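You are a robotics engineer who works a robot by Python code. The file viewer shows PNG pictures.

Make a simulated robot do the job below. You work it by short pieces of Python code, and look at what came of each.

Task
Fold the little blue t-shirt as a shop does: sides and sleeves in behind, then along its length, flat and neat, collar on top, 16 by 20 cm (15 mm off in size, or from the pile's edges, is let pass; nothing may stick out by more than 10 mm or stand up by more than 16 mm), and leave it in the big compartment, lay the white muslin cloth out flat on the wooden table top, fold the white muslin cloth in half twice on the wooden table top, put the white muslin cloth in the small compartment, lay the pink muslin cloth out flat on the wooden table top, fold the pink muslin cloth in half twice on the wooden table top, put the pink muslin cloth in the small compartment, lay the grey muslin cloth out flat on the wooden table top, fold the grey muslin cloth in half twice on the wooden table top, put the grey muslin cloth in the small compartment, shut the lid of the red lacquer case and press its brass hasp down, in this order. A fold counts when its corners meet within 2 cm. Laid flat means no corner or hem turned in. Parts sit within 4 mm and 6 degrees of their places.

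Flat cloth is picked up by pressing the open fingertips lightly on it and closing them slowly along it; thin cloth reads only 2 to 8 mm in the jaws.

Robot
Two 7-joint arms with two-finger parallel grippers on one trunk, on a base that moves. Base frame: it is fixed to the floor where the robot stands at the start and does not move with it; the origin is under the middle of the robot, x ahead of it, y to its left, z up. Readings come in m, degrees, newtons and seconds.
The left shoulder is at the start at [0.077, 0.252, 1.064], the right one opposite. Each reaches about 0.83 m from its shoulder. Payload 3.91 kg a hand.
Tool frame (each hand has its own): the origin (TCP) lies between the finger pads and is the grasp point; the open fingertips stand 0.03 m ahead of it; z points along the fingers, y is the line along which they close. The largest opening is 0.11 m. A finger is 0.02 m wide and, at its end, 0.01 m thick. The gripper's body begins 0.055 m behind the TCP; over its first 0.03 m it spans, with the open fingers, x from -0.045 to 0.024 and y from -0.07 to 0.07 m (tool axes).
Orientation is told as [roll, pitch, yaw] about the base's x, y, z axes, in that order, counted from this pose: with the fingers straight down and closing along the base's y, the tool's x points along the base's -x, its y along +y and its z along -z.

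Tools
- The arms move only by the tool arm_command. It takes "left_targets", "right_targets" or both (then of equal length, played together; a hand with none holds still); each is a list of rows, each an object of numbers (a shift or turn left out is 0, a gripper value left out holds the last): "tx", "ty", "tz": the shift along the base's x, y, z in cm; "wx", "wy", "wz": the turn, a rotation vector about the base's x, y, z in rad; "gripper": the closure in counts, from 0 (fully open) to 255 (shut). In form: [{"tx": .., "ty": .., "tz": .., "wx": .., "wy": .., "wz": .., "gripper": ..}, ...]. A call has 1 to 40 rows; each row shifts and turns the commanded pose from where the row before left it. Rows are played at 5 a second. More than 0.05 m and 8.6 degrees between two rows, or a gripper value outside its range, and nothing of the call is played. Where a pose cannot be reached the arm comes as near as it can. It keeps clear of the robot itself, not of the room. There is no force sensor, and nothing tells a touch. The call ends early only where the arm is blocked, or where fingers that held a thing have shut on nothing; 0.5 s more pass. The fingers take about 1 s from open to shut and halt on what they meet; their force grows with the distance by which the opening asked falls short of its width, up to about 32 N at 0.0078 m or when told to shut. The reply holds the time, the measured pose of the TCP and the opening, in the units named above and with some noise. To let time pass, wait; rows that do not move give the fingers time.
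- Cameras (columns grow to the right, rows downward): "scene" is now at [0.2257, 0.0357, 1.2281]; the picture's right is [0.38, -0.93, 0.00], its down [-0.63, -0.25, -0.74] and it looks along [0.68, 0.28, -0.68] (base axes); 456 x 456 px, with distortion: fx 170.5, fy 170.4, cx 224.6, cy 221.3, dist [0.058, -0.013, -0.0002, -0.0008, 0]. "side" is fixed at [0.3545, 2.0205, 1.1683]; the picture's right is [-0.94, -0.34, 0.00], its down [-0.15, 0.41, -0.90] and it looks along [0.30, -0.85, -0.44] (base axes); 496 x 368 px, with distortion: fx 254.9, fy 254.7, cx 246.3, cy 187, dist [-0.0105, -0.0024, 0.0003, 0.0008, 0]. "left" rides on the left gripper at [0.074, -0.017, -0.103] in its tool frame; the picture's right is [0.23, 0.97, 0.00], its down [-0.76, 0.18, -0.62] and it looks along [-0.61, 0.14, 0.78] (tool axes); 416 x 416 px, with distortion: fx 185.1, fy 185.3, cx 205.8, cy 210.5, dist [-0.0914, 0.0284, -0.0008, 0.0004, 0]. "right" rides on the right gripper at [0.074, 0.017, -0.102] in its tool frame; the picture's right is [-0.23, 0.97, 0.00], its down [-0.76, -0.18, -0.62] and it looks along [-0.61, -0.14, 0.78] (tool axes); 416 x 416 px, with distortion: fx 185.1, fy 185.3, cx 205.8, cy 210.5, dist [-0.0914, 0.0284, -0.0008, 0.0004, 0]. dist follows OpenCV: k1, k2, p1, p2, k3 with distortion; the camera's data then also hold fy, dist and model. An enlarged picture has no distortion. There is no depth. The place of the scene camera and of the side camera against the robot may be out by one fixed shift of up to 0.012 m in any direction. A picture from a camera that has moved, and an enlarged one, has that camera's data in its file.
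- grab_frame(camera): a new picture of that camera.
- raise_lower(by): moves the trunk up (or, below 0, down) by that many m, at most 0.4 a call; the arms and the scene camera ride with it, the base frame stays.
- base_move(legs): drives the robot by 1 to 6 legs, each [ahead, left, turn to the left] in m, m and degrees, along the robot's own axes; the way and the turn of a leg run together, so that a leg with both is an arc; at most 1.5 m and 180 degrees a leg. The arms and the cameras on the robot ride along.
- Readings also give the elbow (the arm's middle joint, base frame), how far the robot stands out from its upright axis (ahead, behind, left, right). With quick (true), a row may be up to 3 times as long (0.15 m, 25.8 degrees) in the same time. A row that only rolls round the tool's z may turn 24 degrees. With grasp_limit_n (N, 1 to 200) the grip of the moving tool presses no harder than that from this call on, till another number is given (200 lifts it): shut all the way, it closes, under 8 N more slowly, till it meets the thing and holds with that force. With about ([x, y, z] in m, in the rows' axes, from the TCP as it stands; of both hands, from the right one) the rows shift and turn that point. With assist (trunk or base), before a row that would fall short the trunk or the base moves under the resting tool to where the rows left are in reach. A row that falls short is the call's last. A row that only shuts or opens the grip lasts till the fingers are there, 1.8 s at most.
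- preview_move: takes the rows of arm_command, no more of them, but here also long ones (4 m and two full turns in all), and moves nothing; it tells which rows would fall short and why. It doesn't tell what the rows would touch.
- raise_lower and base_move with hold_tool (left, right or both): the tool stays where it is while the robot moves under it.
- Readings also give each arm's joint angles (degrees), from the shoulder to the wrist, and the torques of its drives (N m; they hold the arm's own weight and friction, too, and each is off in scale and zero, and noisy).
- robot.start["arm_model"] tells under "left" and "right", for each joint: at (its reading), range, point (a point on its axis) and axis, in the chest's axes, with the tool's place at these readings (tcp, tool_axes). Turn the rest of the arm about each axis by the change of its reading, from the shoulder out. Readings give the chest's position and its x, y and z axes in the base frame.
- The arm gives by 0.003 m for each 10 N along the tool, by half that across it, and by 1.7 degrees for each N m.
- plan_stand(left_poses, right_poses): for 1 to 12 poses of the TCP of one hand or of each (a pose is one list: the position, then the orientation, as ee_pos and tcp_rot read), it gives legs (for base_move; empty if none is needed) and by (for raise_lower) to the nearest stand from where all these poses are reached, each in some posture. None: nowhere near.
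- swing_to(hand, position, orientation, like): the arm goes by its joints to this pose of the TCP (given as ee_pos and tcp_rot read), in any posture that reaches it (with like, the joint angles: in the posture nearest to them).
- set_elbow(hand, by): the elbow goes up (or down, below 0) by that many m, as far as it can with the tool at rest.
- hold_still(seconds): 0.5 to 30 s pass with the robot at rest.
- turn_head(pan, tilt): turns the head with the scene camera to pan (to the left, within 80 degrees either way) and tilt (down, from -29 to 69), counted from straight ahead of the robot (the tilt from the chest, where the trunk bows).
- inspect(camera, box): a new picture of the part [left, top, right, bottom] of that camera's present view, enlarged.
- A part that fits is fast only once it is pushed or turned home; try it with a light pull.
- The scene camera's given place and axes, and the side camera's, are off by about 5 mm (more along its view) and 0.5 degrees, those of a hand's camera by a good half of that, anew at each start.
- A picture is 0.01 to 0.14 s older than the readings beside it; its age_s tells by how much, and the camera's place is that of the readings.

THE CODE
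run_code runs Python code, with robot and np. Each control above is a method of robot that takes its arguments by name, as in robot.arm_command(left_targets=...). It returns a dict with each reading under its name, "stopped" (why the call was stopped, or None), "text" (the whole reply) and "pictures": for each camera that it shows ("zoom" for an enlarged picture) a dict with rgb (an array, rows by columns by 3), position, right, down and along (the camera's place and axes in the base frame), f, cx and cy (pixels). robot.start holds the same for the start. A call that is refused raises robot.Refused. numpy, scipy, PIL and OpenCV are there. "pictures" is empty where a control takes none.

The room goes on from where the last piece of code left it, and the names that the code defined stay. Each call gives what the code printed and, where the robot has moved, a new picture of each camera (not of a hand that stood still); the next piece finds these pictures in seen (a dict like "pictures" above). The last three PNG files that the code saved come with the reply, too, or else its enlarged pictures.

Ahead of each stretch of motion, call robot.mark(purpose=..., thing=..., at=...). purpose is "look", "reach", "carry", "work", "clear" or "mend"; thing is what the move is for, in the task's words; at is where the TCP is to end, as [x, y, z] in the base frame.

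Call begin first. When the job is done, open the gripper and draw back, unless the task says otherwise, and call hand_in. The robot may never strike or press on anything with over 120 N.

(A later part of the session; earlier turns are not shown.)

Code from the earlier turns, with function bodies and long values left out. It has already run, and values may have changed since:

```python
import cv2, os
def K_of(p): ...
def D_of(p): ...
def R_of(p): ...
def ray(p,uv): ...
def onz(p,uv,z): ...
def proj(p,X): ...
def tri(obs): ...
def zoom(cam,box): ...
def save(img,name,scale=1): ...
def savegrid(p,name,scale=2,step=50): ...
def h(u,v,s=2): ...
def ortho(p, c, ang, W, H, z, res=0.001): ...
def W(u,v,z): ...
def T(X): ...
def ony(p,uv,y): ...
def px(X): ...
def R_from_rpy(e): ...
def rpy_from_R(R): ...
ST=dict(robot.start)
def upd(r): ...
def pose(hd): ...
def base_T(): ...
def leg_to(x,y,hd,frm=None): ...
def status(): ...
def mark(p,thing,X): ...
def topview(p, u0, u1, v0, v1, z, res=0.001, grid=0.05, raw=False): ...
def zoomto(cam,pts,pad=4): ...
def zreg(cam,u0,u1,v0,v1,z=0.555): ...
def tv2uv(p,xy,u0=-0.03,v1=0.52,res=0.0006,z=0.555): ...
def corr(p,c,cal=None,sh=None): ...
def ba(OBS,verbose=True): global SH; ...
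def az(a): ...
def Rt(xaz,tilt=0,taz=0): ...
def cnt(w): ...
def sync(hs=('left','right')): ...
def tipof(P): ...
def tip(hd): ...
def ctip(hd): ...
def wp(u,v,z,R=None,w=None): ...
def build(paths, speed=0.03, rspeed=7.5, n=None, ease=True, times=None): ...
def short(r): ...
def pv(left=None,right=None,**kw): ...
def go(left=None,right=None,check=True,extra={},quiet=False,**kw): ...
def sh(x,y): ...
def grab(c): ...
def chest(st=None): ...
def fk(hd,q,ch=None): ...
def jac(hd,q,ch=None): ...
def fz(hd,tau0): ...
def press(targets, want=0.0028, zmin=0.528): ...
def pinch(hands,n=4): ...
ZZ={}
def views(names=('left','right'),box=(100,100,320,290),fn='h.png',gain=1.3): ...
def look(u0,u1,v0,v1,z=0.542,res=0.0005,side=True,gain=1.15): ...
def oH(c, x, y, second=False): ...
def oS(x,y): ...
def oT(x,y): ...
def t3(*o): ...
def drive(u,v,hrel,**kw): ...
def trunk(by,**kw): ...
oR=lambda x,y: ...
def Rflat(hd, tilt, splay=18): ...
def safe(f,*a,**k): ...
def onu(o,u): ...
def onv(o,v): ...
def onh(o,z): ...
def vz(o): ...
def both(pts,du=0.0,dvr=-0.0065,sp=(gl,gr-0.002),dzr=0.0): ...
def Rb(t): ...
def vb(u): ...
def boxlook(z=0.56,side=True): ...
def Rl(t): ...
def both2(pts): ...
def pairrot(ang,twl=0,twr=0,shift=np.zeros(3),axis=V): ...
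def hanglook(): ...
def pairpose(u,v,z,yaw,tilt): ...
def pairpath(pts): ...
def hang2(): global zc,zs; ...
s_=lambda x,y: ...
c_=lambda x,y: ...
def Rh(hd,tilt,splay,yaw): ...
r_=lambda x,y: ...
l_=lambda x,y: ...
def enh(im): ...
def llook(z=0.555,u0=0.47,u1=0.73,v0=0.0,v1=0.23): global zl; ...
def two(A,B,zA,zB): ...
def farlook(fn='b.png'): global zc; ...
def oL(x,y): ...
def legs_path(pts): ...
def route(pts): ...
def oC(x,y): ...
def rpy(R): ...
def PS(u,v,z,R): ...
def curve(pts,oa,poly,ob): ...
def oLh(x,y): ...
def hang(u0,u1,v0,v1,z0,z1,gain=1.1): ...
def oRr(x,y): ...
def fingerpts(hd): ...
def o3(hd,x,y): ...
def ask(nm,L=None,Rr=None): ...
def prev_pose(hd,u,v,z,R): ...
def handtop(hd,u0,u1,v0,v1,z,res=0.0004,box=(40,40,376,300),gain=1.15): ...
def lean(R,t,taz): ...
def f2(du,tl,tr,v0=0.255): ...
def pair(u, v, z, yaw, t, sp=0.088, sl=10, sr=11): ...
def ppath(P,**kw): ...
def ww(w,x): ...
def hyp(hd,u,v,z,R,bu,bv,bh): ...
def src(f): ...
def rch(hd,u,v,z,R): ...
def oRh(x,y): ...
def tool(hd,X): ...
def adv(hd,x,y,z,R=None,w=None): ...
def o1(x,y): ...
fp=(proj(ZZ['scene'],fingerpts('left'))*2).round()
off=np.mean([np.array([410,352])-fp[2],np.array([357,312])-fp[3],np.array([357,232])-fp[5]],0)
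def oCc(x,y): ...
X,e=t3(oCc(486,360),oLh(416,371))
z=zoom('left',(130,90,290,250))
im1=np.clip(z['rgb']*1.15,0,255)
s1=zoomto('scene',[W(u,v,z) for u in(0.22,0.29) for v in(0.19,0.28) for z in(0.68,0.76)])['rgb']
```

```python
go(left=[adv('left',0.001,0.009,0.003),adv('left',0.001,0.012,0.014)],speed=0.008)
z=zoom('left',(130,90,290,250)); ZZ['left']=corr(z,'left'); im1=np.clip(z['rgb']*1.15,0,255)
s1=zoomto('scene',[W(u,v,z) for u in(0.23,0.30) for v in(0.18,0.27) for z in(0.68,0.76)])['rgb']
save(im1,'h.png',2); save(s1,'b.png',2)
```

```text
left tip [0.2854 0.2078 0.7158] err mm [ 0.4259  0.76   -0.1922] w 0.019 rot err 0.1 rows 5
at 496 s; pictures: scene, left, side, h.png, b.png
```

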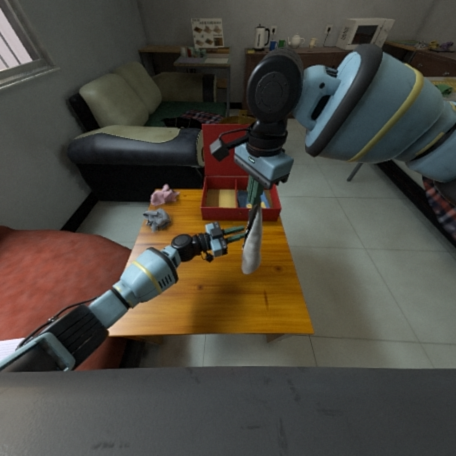

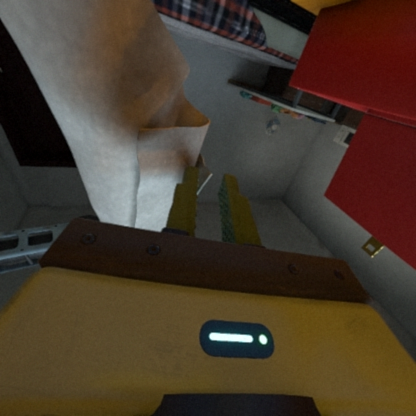

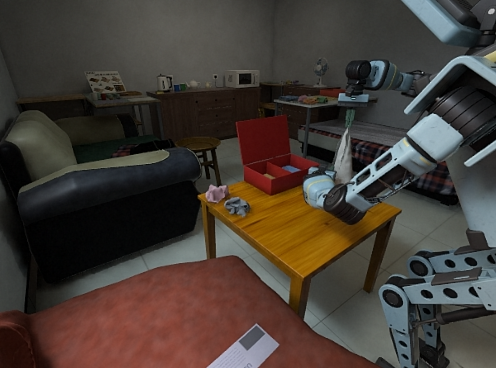

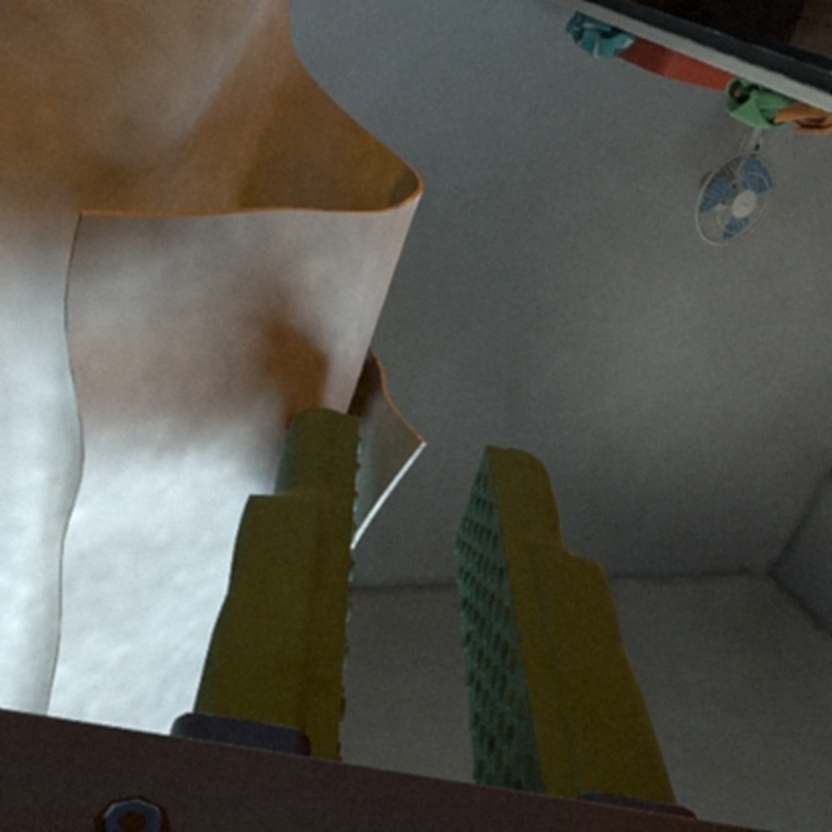

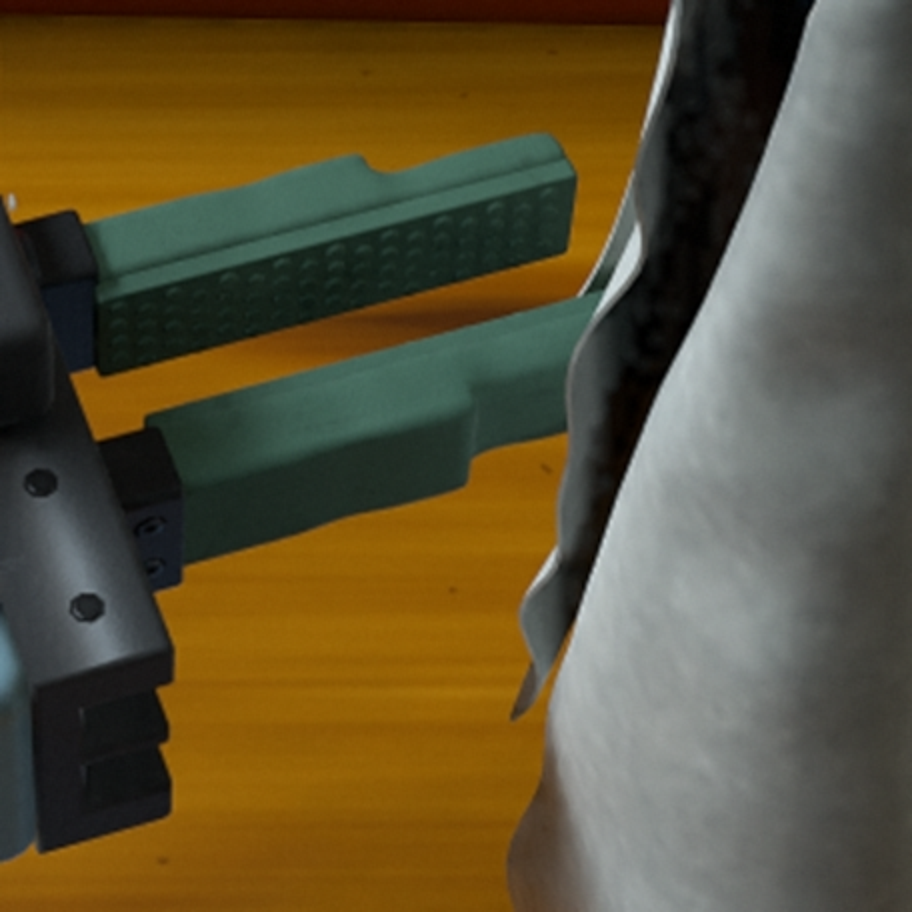

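```python
go(left=[adv('left',0.007,-0.002,0.0)],n=2,ease=False)
z=zoom('left',(150,110,270,230)); im0=np.clip(z['rgb']*1.15,0,255)
go(left=[(None,None,0.0)],n=2,ease=False)
z=zoom('left',(150,110,270,230)); im1=np.clip(z['rgb']*1.15,0,255)
go(left=[adv('left',-0.004,0.012,-0.055)],speed=0.02)
z=zoom('left',(150,110,270,230)); im2=np.clip(z['rgb']*1.15,0,255)
save(np.hstack([im0,im1,im2]),'h.png')
s1=zoomto('scene',[W(u,v,z) for u in(0.22,0.31) for v in(0.18,0.30) for z in(0.68,0.78)])['rgb']; save(s1,'b.png',2)
```

```text
left tip [0.2827 0.2074 0.7085] err mm [-0.4542  0.8991 -0.5079] w 0.019 rot err 0.2 rows 2
left tip [0.2827 0.2075 0.7084] err mm [-0.424   1.0373 -0.6084] w 0.0016 rot err 0.2 rows 2
left tip [0.2769 0.2631 0.7125] err mm [-0.5926  0.6264 -0.4804] w 0.0016 rot err 0.2 rows 5
at 501 s; pictures: scene, left, side, h.png, b.png
```

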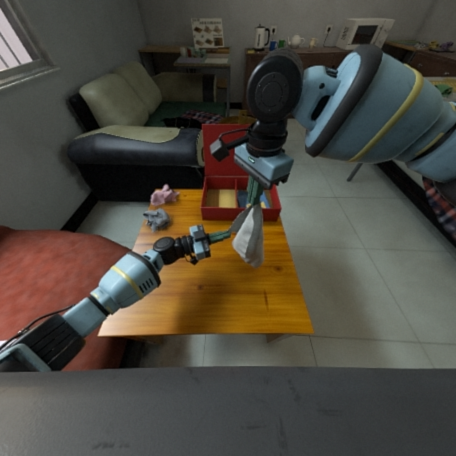

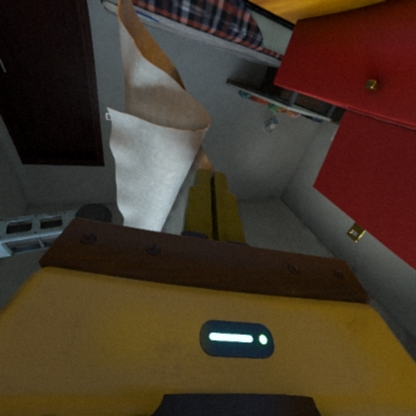

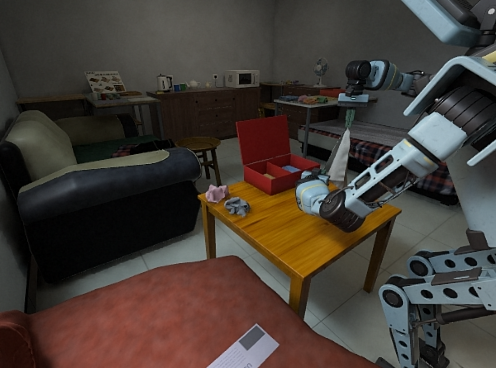

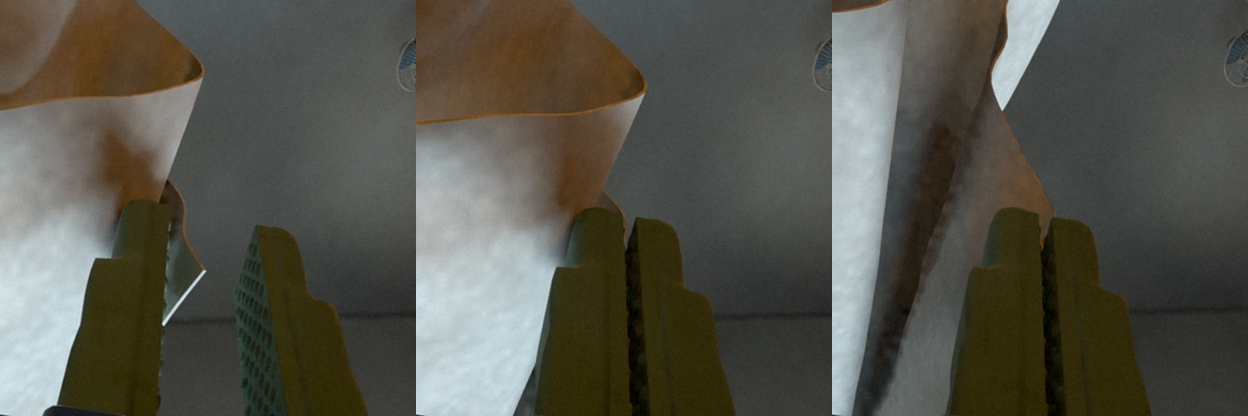

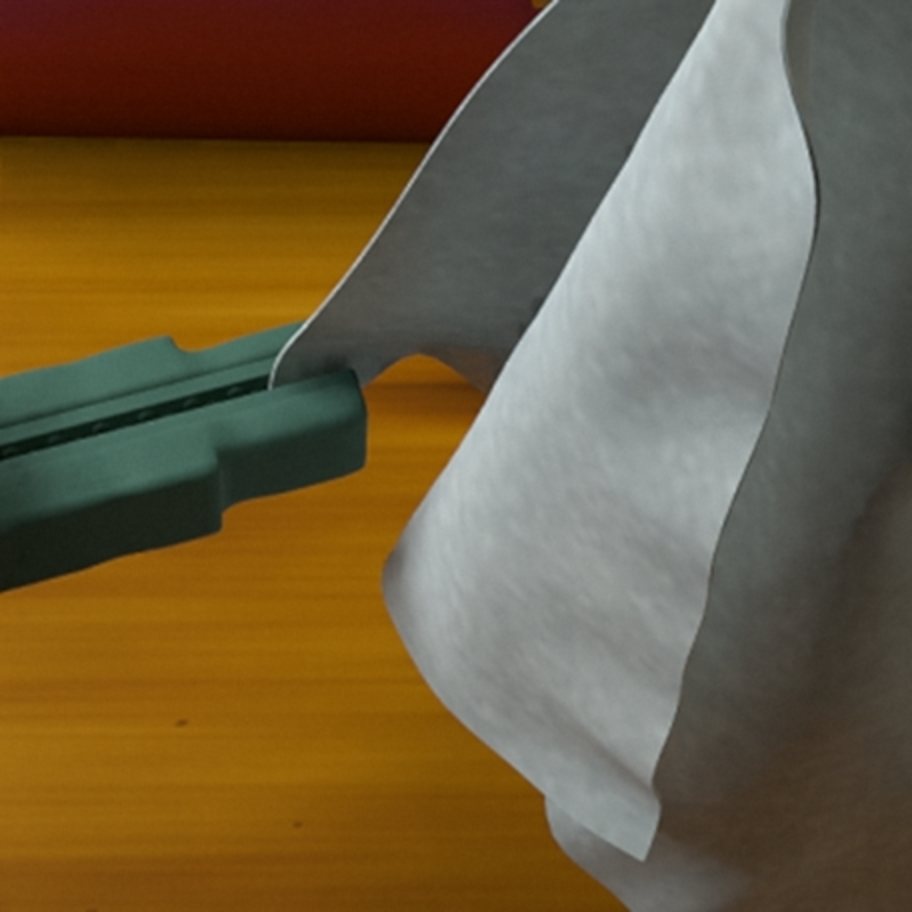

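```python
mark('work','white muslin cloth',W(0.31,0.25,0.82))
Lp=[wp(0.285,0.285,0.765,Rt(98,52,278)),wp(0.30,0.262,0.815,lean(Rt(90,10,270),8,0))]
Rp=[wp(0.265,0.14,0.87,Rt(195)),wp(0.30,0.046,0.807,lean(Rt(270,4,90),8,0))]
def lay(u,z,t,vl=0.264,vr=0.044,dl=0.008):
    a=np.radians(t)
    return wp(u-dl*np.sin(a+0.5),vl,z+dl*np.cos(a+0.5),lean(Rt(90,8,270),t,0)),wp(u,vr,z,lean(Rt(270,4,90),t,0))
PL=[lay(0.325,0.775,14),lay(0.30,0.742,18),lay(0.20,0.648,28),lay(0.11,0.568,38),lay(0.085,0.546,42)]
go(left=Lp,right=Rp,speed=0.03)
pv(left=[p[0] for p in PL],right=[p[1] for p in PL],speed=0.025)
hang(0.22,0.38,0.0,0.31,0.55,0.84)
```

```text
left tip [0.2995 0.2621 0.8139] err mm [-0.4913  0.1401 -1.0992] w 0.0013 rot err 0.41 rows 22
right tip [0.3004 0.046  0.8068] err mm [ 0.3585  0.0343 -0.221 ] w 0.0018 rot err 0.2 rows 22
preview 17 rows: every row is in reach
at 506 s; pictures: scene, right, left, side, b.png, a.png
```

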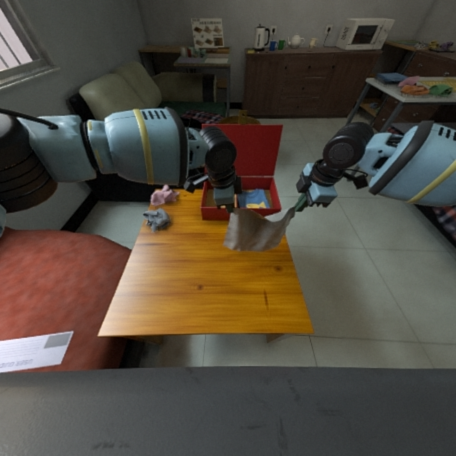

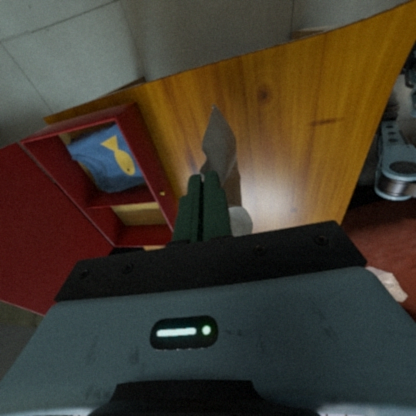

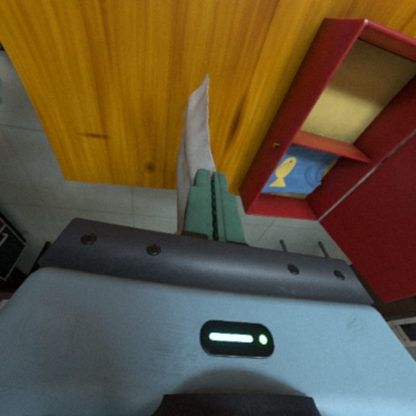

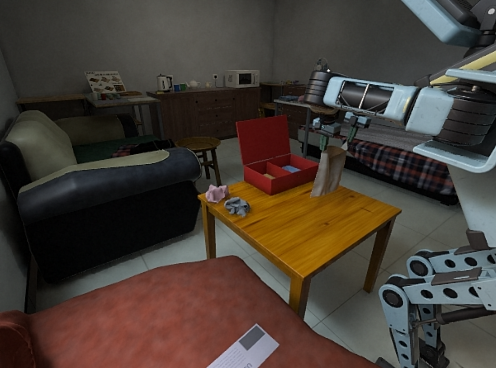

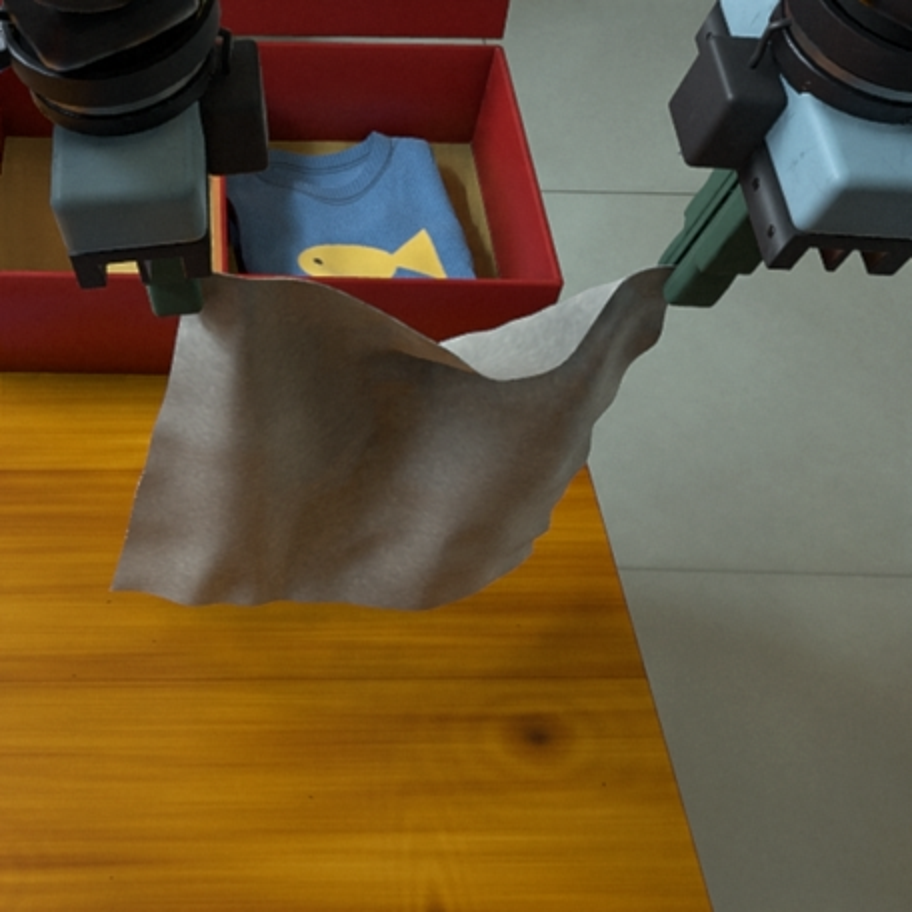

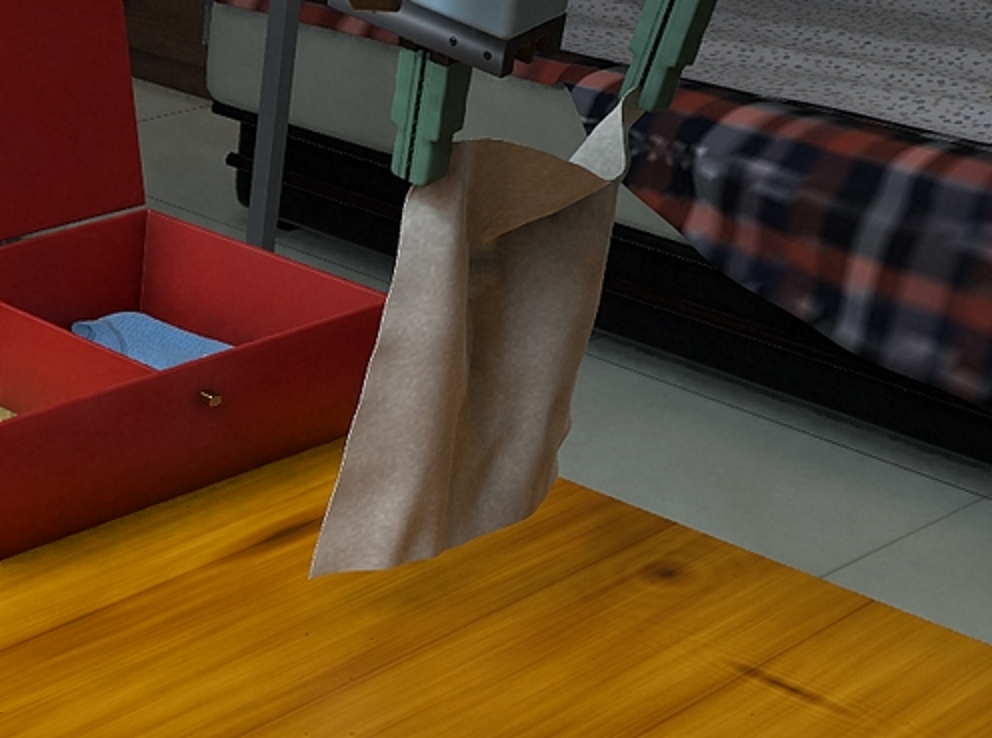

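```python
mark('work','white muslin cloth',W(0.085,0.266,0.546))
def lay(u,z,t,vl=0.268,vr=0.027,dl=0.0):
    a=np.radians(t)
    return wp(u-dl*np.sin(a+0.5),vl,z+dl*np.cos(a+0.5)+0.003,lean(Rt(90,8,270),t,0)),wp(u,vr,z,lean(Rt(270,4,90),t,0))
PL=[lay(0.335,0.79,12),lay(0.325,0.768,15),lay(0.29,0.738,20),lay(0.20,0.655,28),lay(0.13,0.592,36)]
go(left=[p[0] for p in PL],right=[p[1] for p in PL],speed=0.02)
look(0.04,0.40,-0.03,0.33,z=0.537)
views(box=(60,40,360,260))
```

```text
left tip [0.1308 0.2685 0.5947] err mm [ 0.757   0.5293 -0.345 ] w 0.0013 rot err 0.37 rows 19
right tip [0.1301 0.0274 0.5922] err mm [0.1206 0.4144 0.1673] w 0.0018 rot err 0.09 rows 19
at 510 s; pictures: scene, right, left, side, b.png, a.png, h.png
```

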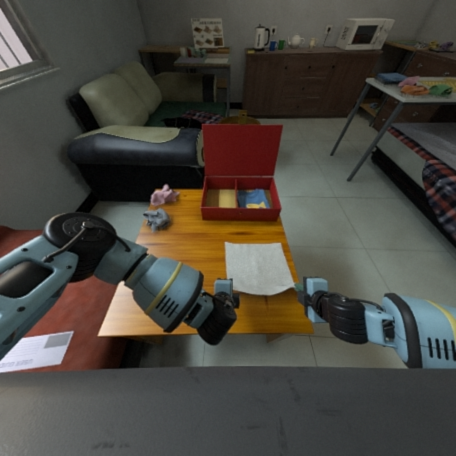

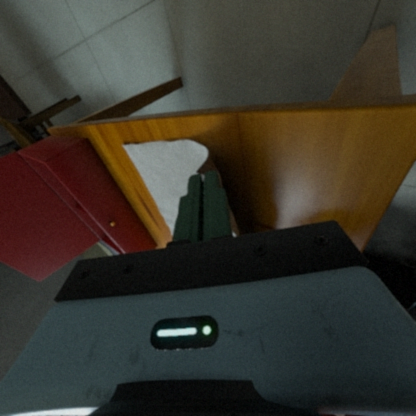

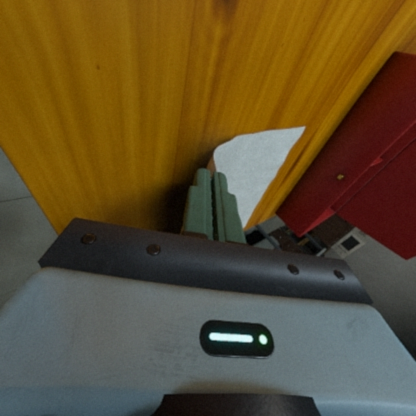

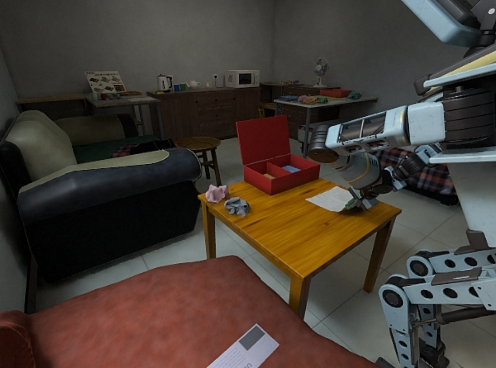

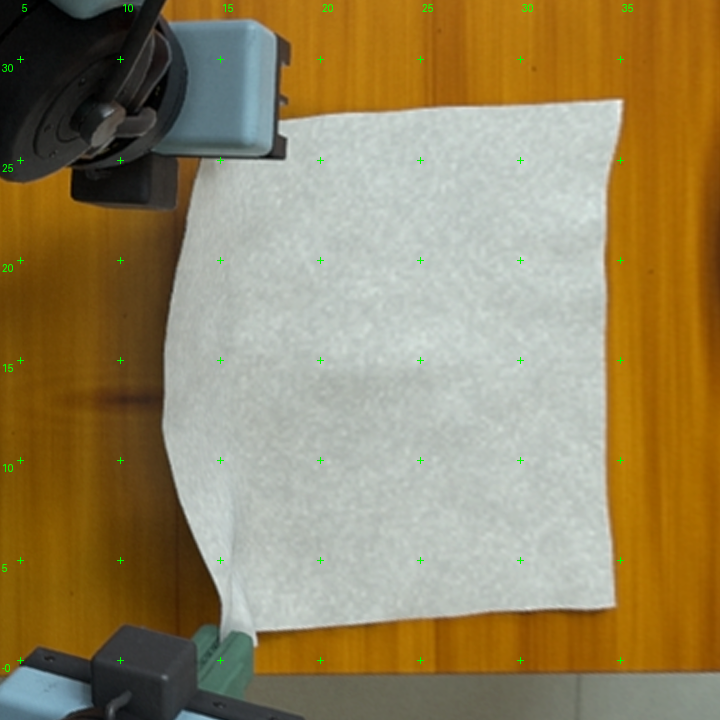

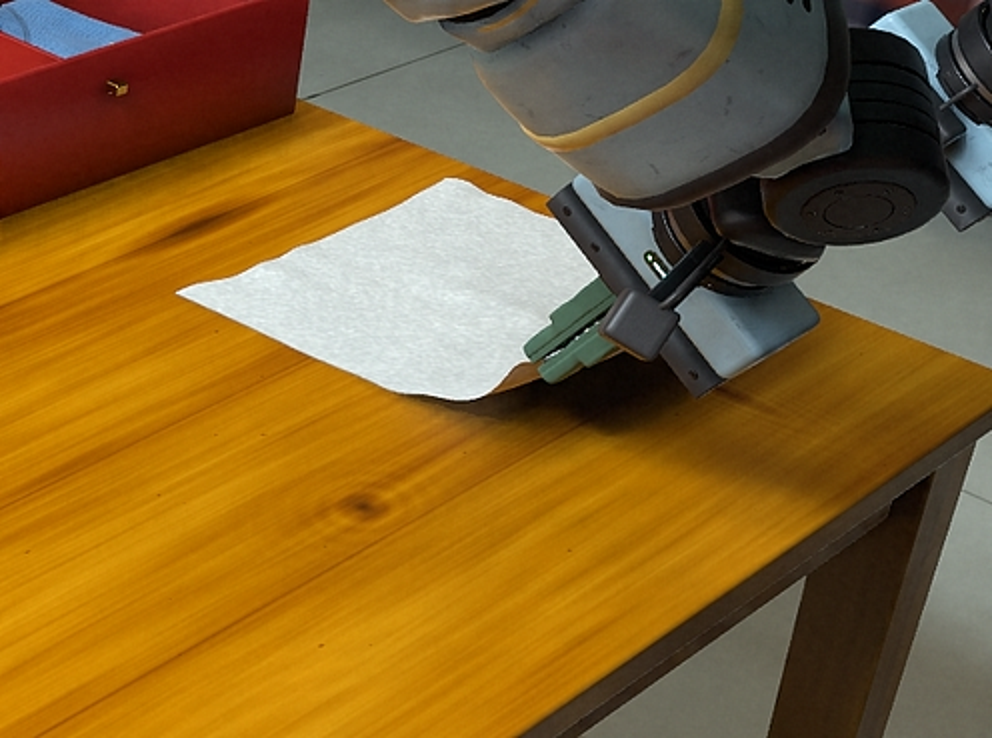

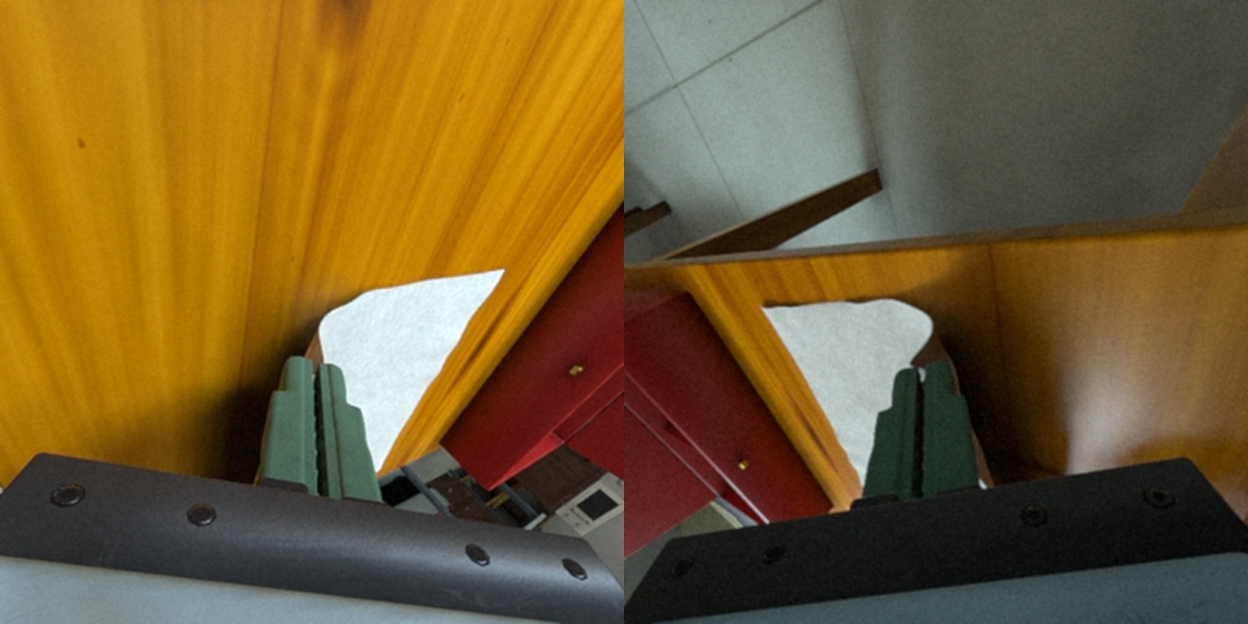

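```python
PL=[lay(0.108,0.565,40),lay(0.092,0.550,44)]
go(left=[p[0] for p in PL],right=[p[1] for p in PL],speed=0.015,quiet=True)
mark('clear','white muslin cloth',W(0.12,0.27,0.62))
PL=[lay(0.090,0.553,44),lay(0.068,0.572,42),lay(0.075,0.615,25)]
go(left=[ww(PL[0][0],0.016),ww(PL[1][0],0.02),ww(PL[2][0],0.034)],right=[ww(PL[0][1],0.016),ww(PL[1][1],0.02),ww(PL[2][1],0.034)],times=[2.5,3,3])
look(0.04,0.40,-0.03,0.33,z=0.537)
views(box=(60,40,360,260))
```

```text
left tip [0.075  0.2688 0.6171] err mm [-0.0476  0.7654 -0.8566] w 0.0351 rot err 0.34 rows 10
right tip [0.0748 0.027  0.6153] err mm [-0.1629  0.0488  0.2586] w 0.0346 rot err 0.25 rows 10
at 515 s; pictures: scene, right, left, side, b.png, a.png, h.png
```

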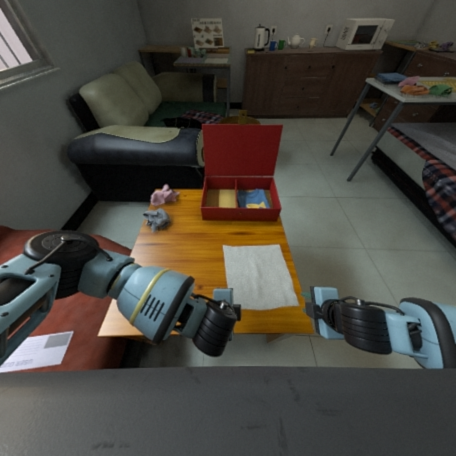

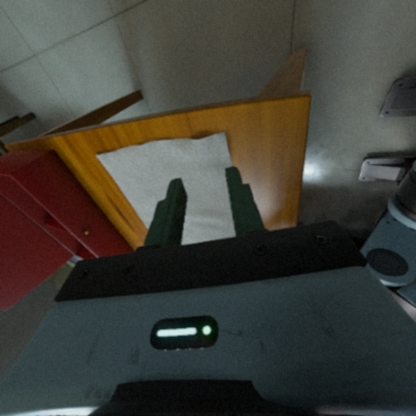

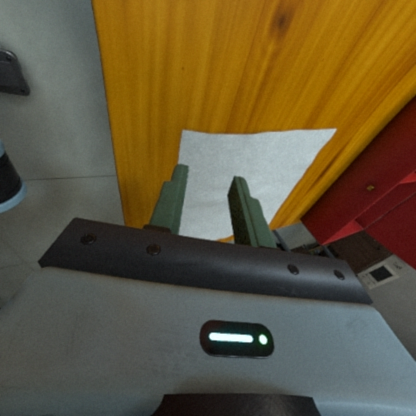

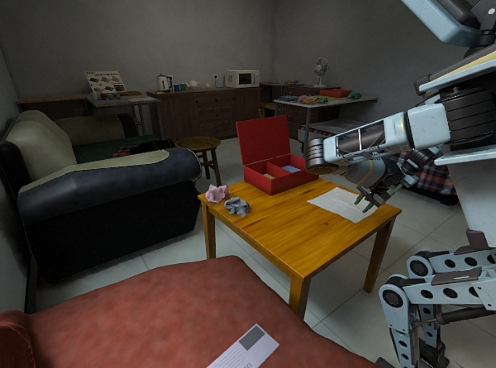

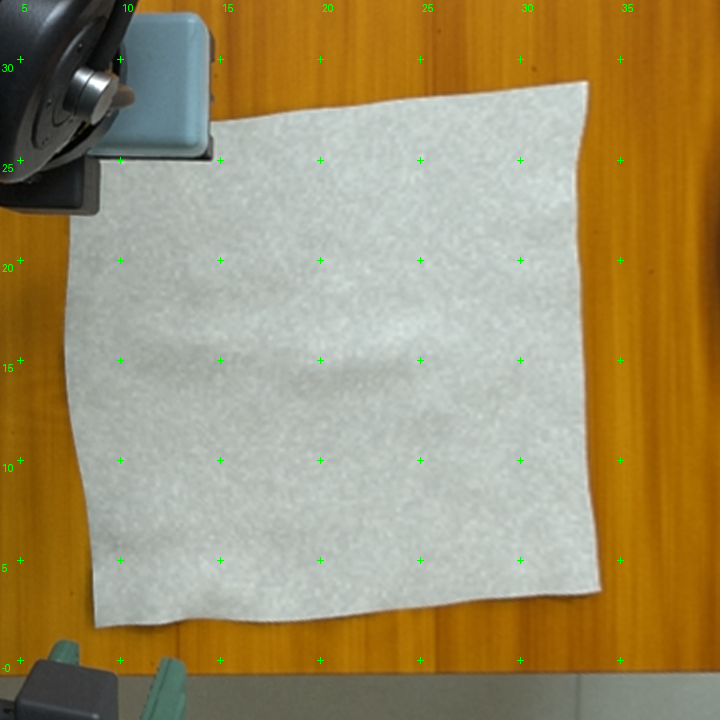

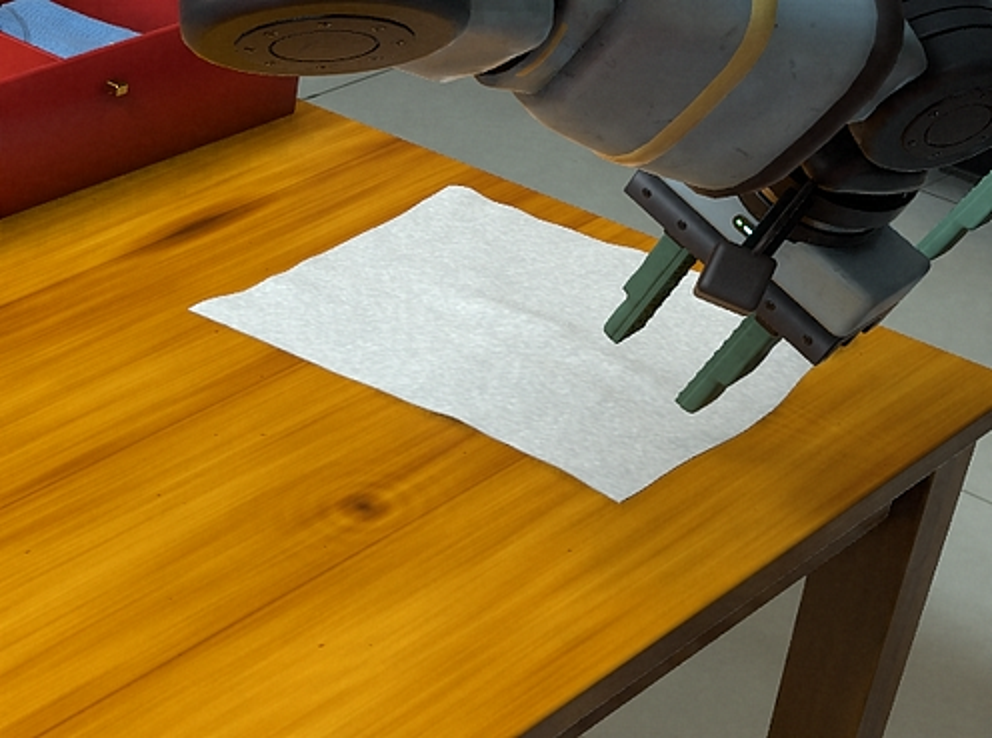

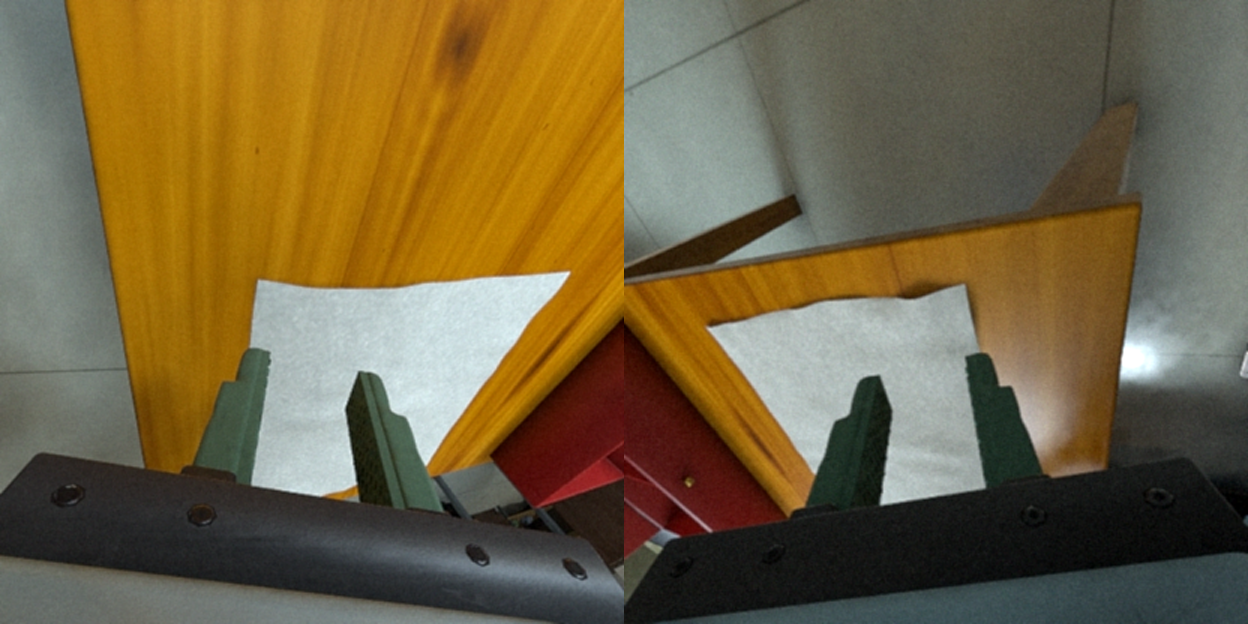

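```python
zl_,zr_=0.5405,0.5355
NL=onh(oH('left',258,280),zl_); FL=onh(oH('left',570,271),zl_); ML=onh(oH('left',440,284),zl_)
NR=onh(oH('right',965,284,True),zr_); FR=onh(oH('right',707,326,True),zr_); MR=onh(oH('right',835,298,True),zr_)
for n_,x in zip('NL FL ML NR FR MR'.split(),[NL,FL,ML,NR,FR,MR]): print(n_,x.round(4))
print('mid L',((NL+FL)/2).round(4),np.linalg.norm(NL-FL),'mid R',((NR+FR)/2).round(4),np.linalg.norm(NR-FR))
print('side NL',onh(oS(620,502),0.536),'FL',onh(oS(189,309),0.536))
```

```text
NL [0.0738 0.2766 0.5405]
FL [0.3281 0.2959 0.5405]
ML [0.2009 0.2799 0.5405]
NR [0.0828 0.0182 0.5355]
FR [0.3371 0.0395 0.5355]
MR [0.178  0.0214 0.5355]
mid L [0.2009 0.2862 0.5405] 0.2550519667583562 mid R [0.21   0.0288 0.5355] 0.25520479579336713
side NL [0.0742 0.2703 0.536 ] FL [0.3338 0.2883 0.536 ]
at 515 s; pictures: none, as the robot has not moved
```

```python
mark('reach','white muslin cloth',W(0.196,0.268,0.54))
RLp=Rt(94.5,6,274.5); RRp=Rt(274.5,2,94.5)
go(left=[wp(0.15,0.267,0.595,lean(RLp,8,0)),wp(0.196,0.268,0.556,RLp)],right=[wp(0.155,0.034,0.592,lean(RRp,8,0)),wp(0.205,0.037,0.551,RRp)],speed=0.03,quiet=True)
go(left=[wp(0.196,0.268,0.538)],right=[wp(0.205,0.037,0.5335)],speed=0.012)
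views(box=(110,100,310,260))
```

```text
left tip [0.1968 0.2687 0.5415] err mm [0.8366 0.7143 3.4645] w 0.0322 rot err 0.2 rows 4
right tip [0.2055 0.0377 0.5357] err mm [0.451  0.6628 2.2183] w 0.0338 rot err 0.31 rows 4
at 519 s; pictures: scene, right, left, side, h.png
```

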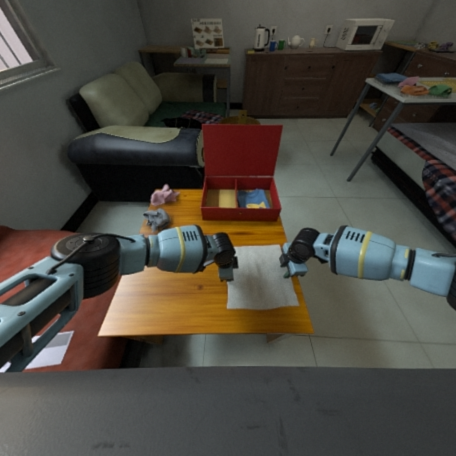

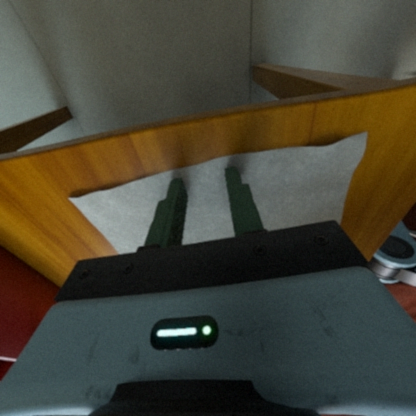

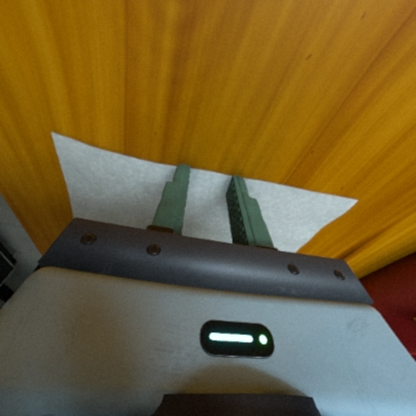

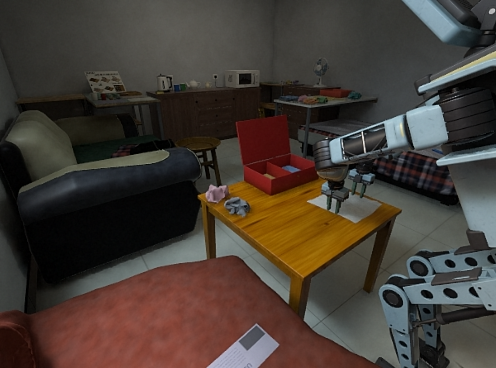

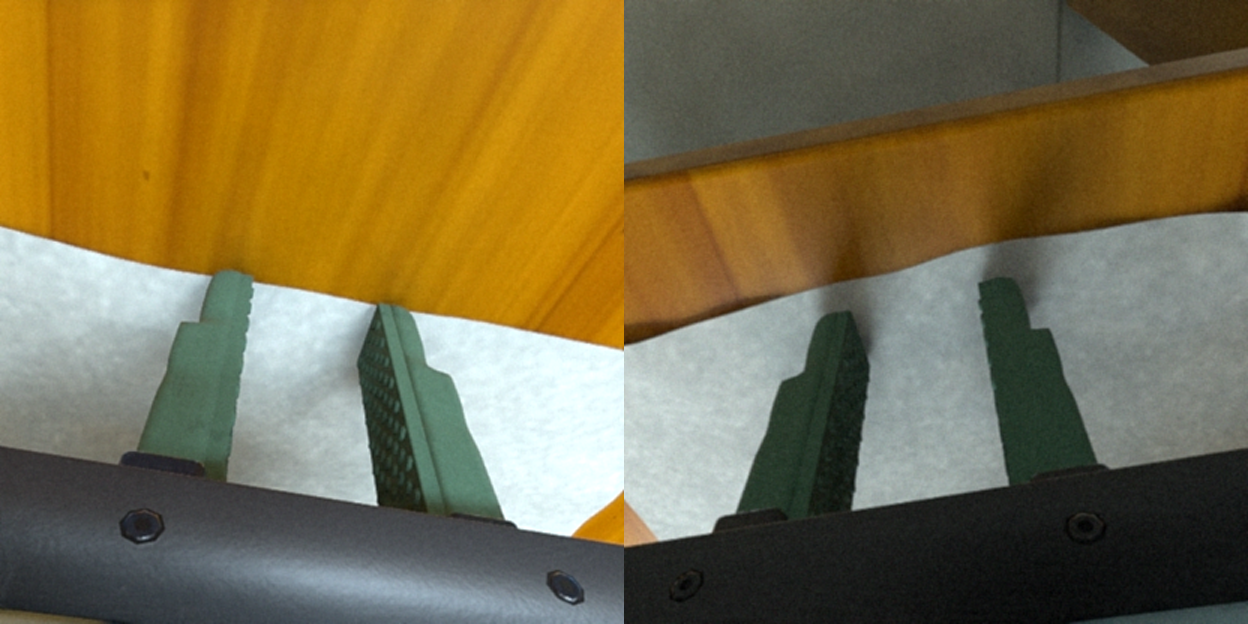

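```python
def oRaw(c,x,y): return (corr(seen[c],c),(x,y))
for c,pts,z in [('left',[(51,132),(358,200)],0.5415),('right',[(367,132),(69,197)],0.5357)]:
    A=[onh(oRaw(c,*p),z) for p in pts]; print(c,[tool(c,a) for a in A])
```

```text
left [array([ 0.0167, -0.1197, -0.0022]), array([ 0.0158,  0.1333, -0.0012])]
right [array([ 0.0141,  0.1258, -0.0007]), array([ 0.0132, -0.1241, -0.0002])]
at 519 s; pictures: none, as the robot has not moved
```

```python
def crop(c,x,y,r=12):
    z=corr(zoom(c,(x-r,y-r,x+r,y+r)),c); return z
ZS_={}
ims=[]
for k_,(c,x,y) in enumerate([('right',367,132),('right',69,197),('left',51,132),('left',358,200)]):
    ZS_[k_]=crop(c,x,y); ims.append(cv2.resize(np.clip(ZS_[k_]['rgb']*1.5,0,255).astype(np.uint8),(312,312)))
save(np.hstack(ims),'c.png'); print(ZS_[0]['rgb'].shape)
for c,off_ in(('left',0),('right',624)): print(c,(proj(ZZ[c],fingerpts(c))*1.5+[off_,0]).round())
look(0.04,0.40,-0.03,0.33,z=0.537,side=False)
```

```text
(416, 416, 3)
left [[262. 282.]
 [224. 274.]
 [249. 346.]
 [381. 308.]
 [416. 315.]
 [359. 368.]]
right [[ 847.  302.]
 [ 812.  309.]
 [ 868.  361.]
 [ 969.  275.]
 [1007.  267.]
 [ 982.  339.]]
at 519 s; pictures: c.png, b.png
```

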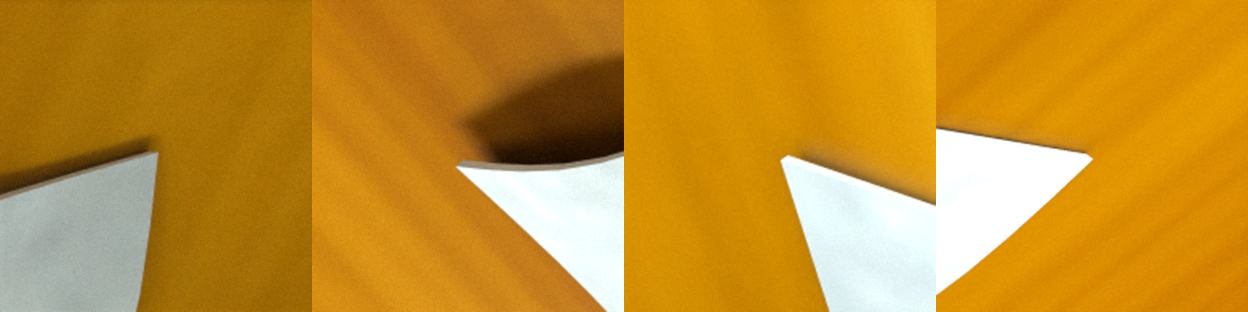

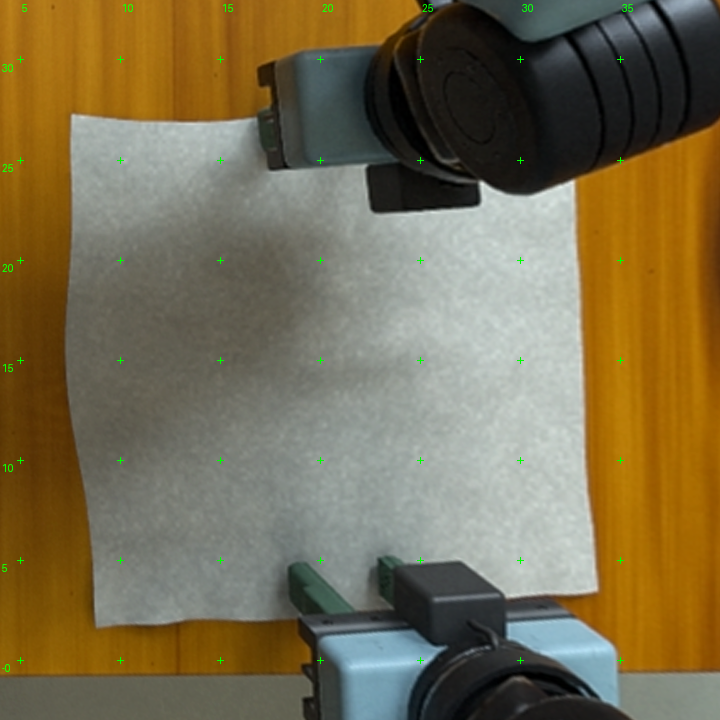

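```python
go(left=[wp(0.197,0.267,0.546),wp(0.1995,0.266,0.546),wp(0.1995,0.266,0.539)],right=[wp(0.204,0.036,0.541),wp(0.2015,0.034,0.541),wp(0.2015,0.034,0.5335)],times=[1,1,1],n=3,ease=False)
mark('work','white muslin cloth',W(0.17,0.26,0.56))
pinch(['left','right'],n=5)
print(ST['left_width'],ST['right_width'])
def f1(u,z,t,vl=0.263,vr=0.036,yaw=0):
    return wp(u,vl,z+0.005,lean(Rt(90+yaw,6,270+yaw),t,180)),wp(u,vr,z,lean(Rt(270+yaw,2,90+yaw),t,180))
UP=[f1(0.195,0.60,0,yaw=3),f1(0.165,0.665,4,yaw=1),f1(0.075,0.668,12)]
DN=[f1(0.062,0.652,18),f1(0.09,0.622,28),f1(0.135,0.582,40),f1(0.172,0.552,48)]
pv(left=[p[0] for p in UP+DN],right=[p[1] for p in UP+DN],speed=0.025)
```

```text
left tip [0.1999 0.2659 0.5417] err mm [ 0.3656 -0.0621  2.6644] w 0.0338 rot err 0.13 rows 3
right tip [0.2014 0.0344 0.5358] err mm [-0.0669  0.3985  2.3183] w 0.0341 rot err 0.2 rows 3
left tip [0.2    0.2657 0.5417] err mm [ 0.4755 -0.3186  2.6643] w 0.0 rot err 0.1 rows 5
right tip [0.2019 0.0348 0.5357] err mm [0.3923 0.7909 2.2148] w 0.0 rot err 0.24 rows 5
0.0 0.0
preview 18 rows: left hand would fall short: row 16, 17, 18 (row 16: the arm is stretched; short by 0.008 m and 1.0 degrees; the last pose is in reach with the trunk moved by -0.2 m; with assist the robot looks for a place from which the rows are in reach)
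right hand would fall short: row 18 (row 18: the arm is stretched; short by 0.012 m and 2.0 degrees; the last pose is in reach with the trunk moved by -0.1 m; with assist the robot looks for a place from which the rows are in reach)
at 527 s; pictures: scene, right, left, side
```

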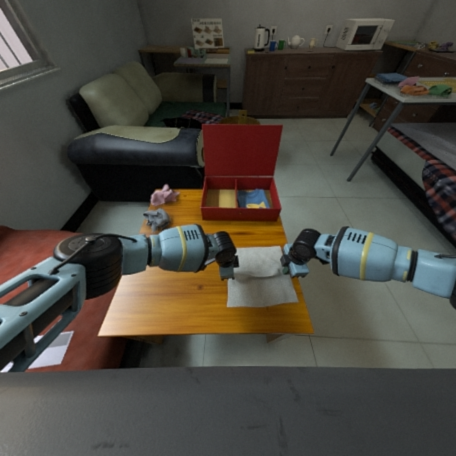

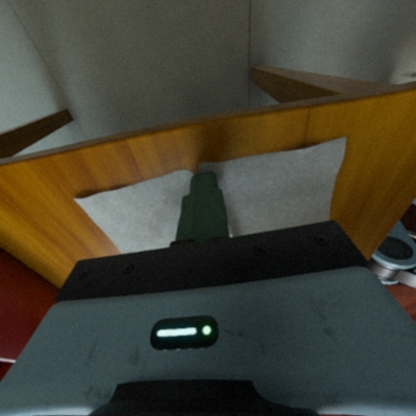

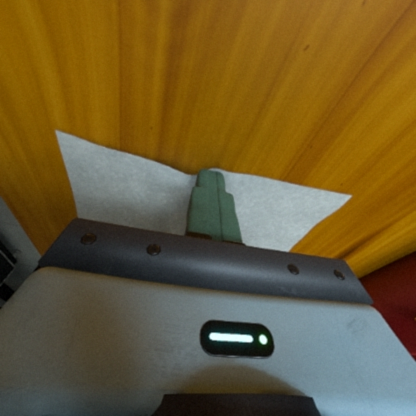

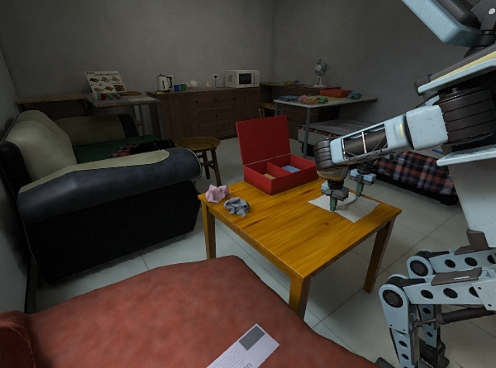

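```python
views(box=(160,135,250,215),gain=1.5)
look(0.04,0.40,-0.03,0.33,z=0.537)
```

```text
at 527 s; pictures: h.png, b.png, a.png
```

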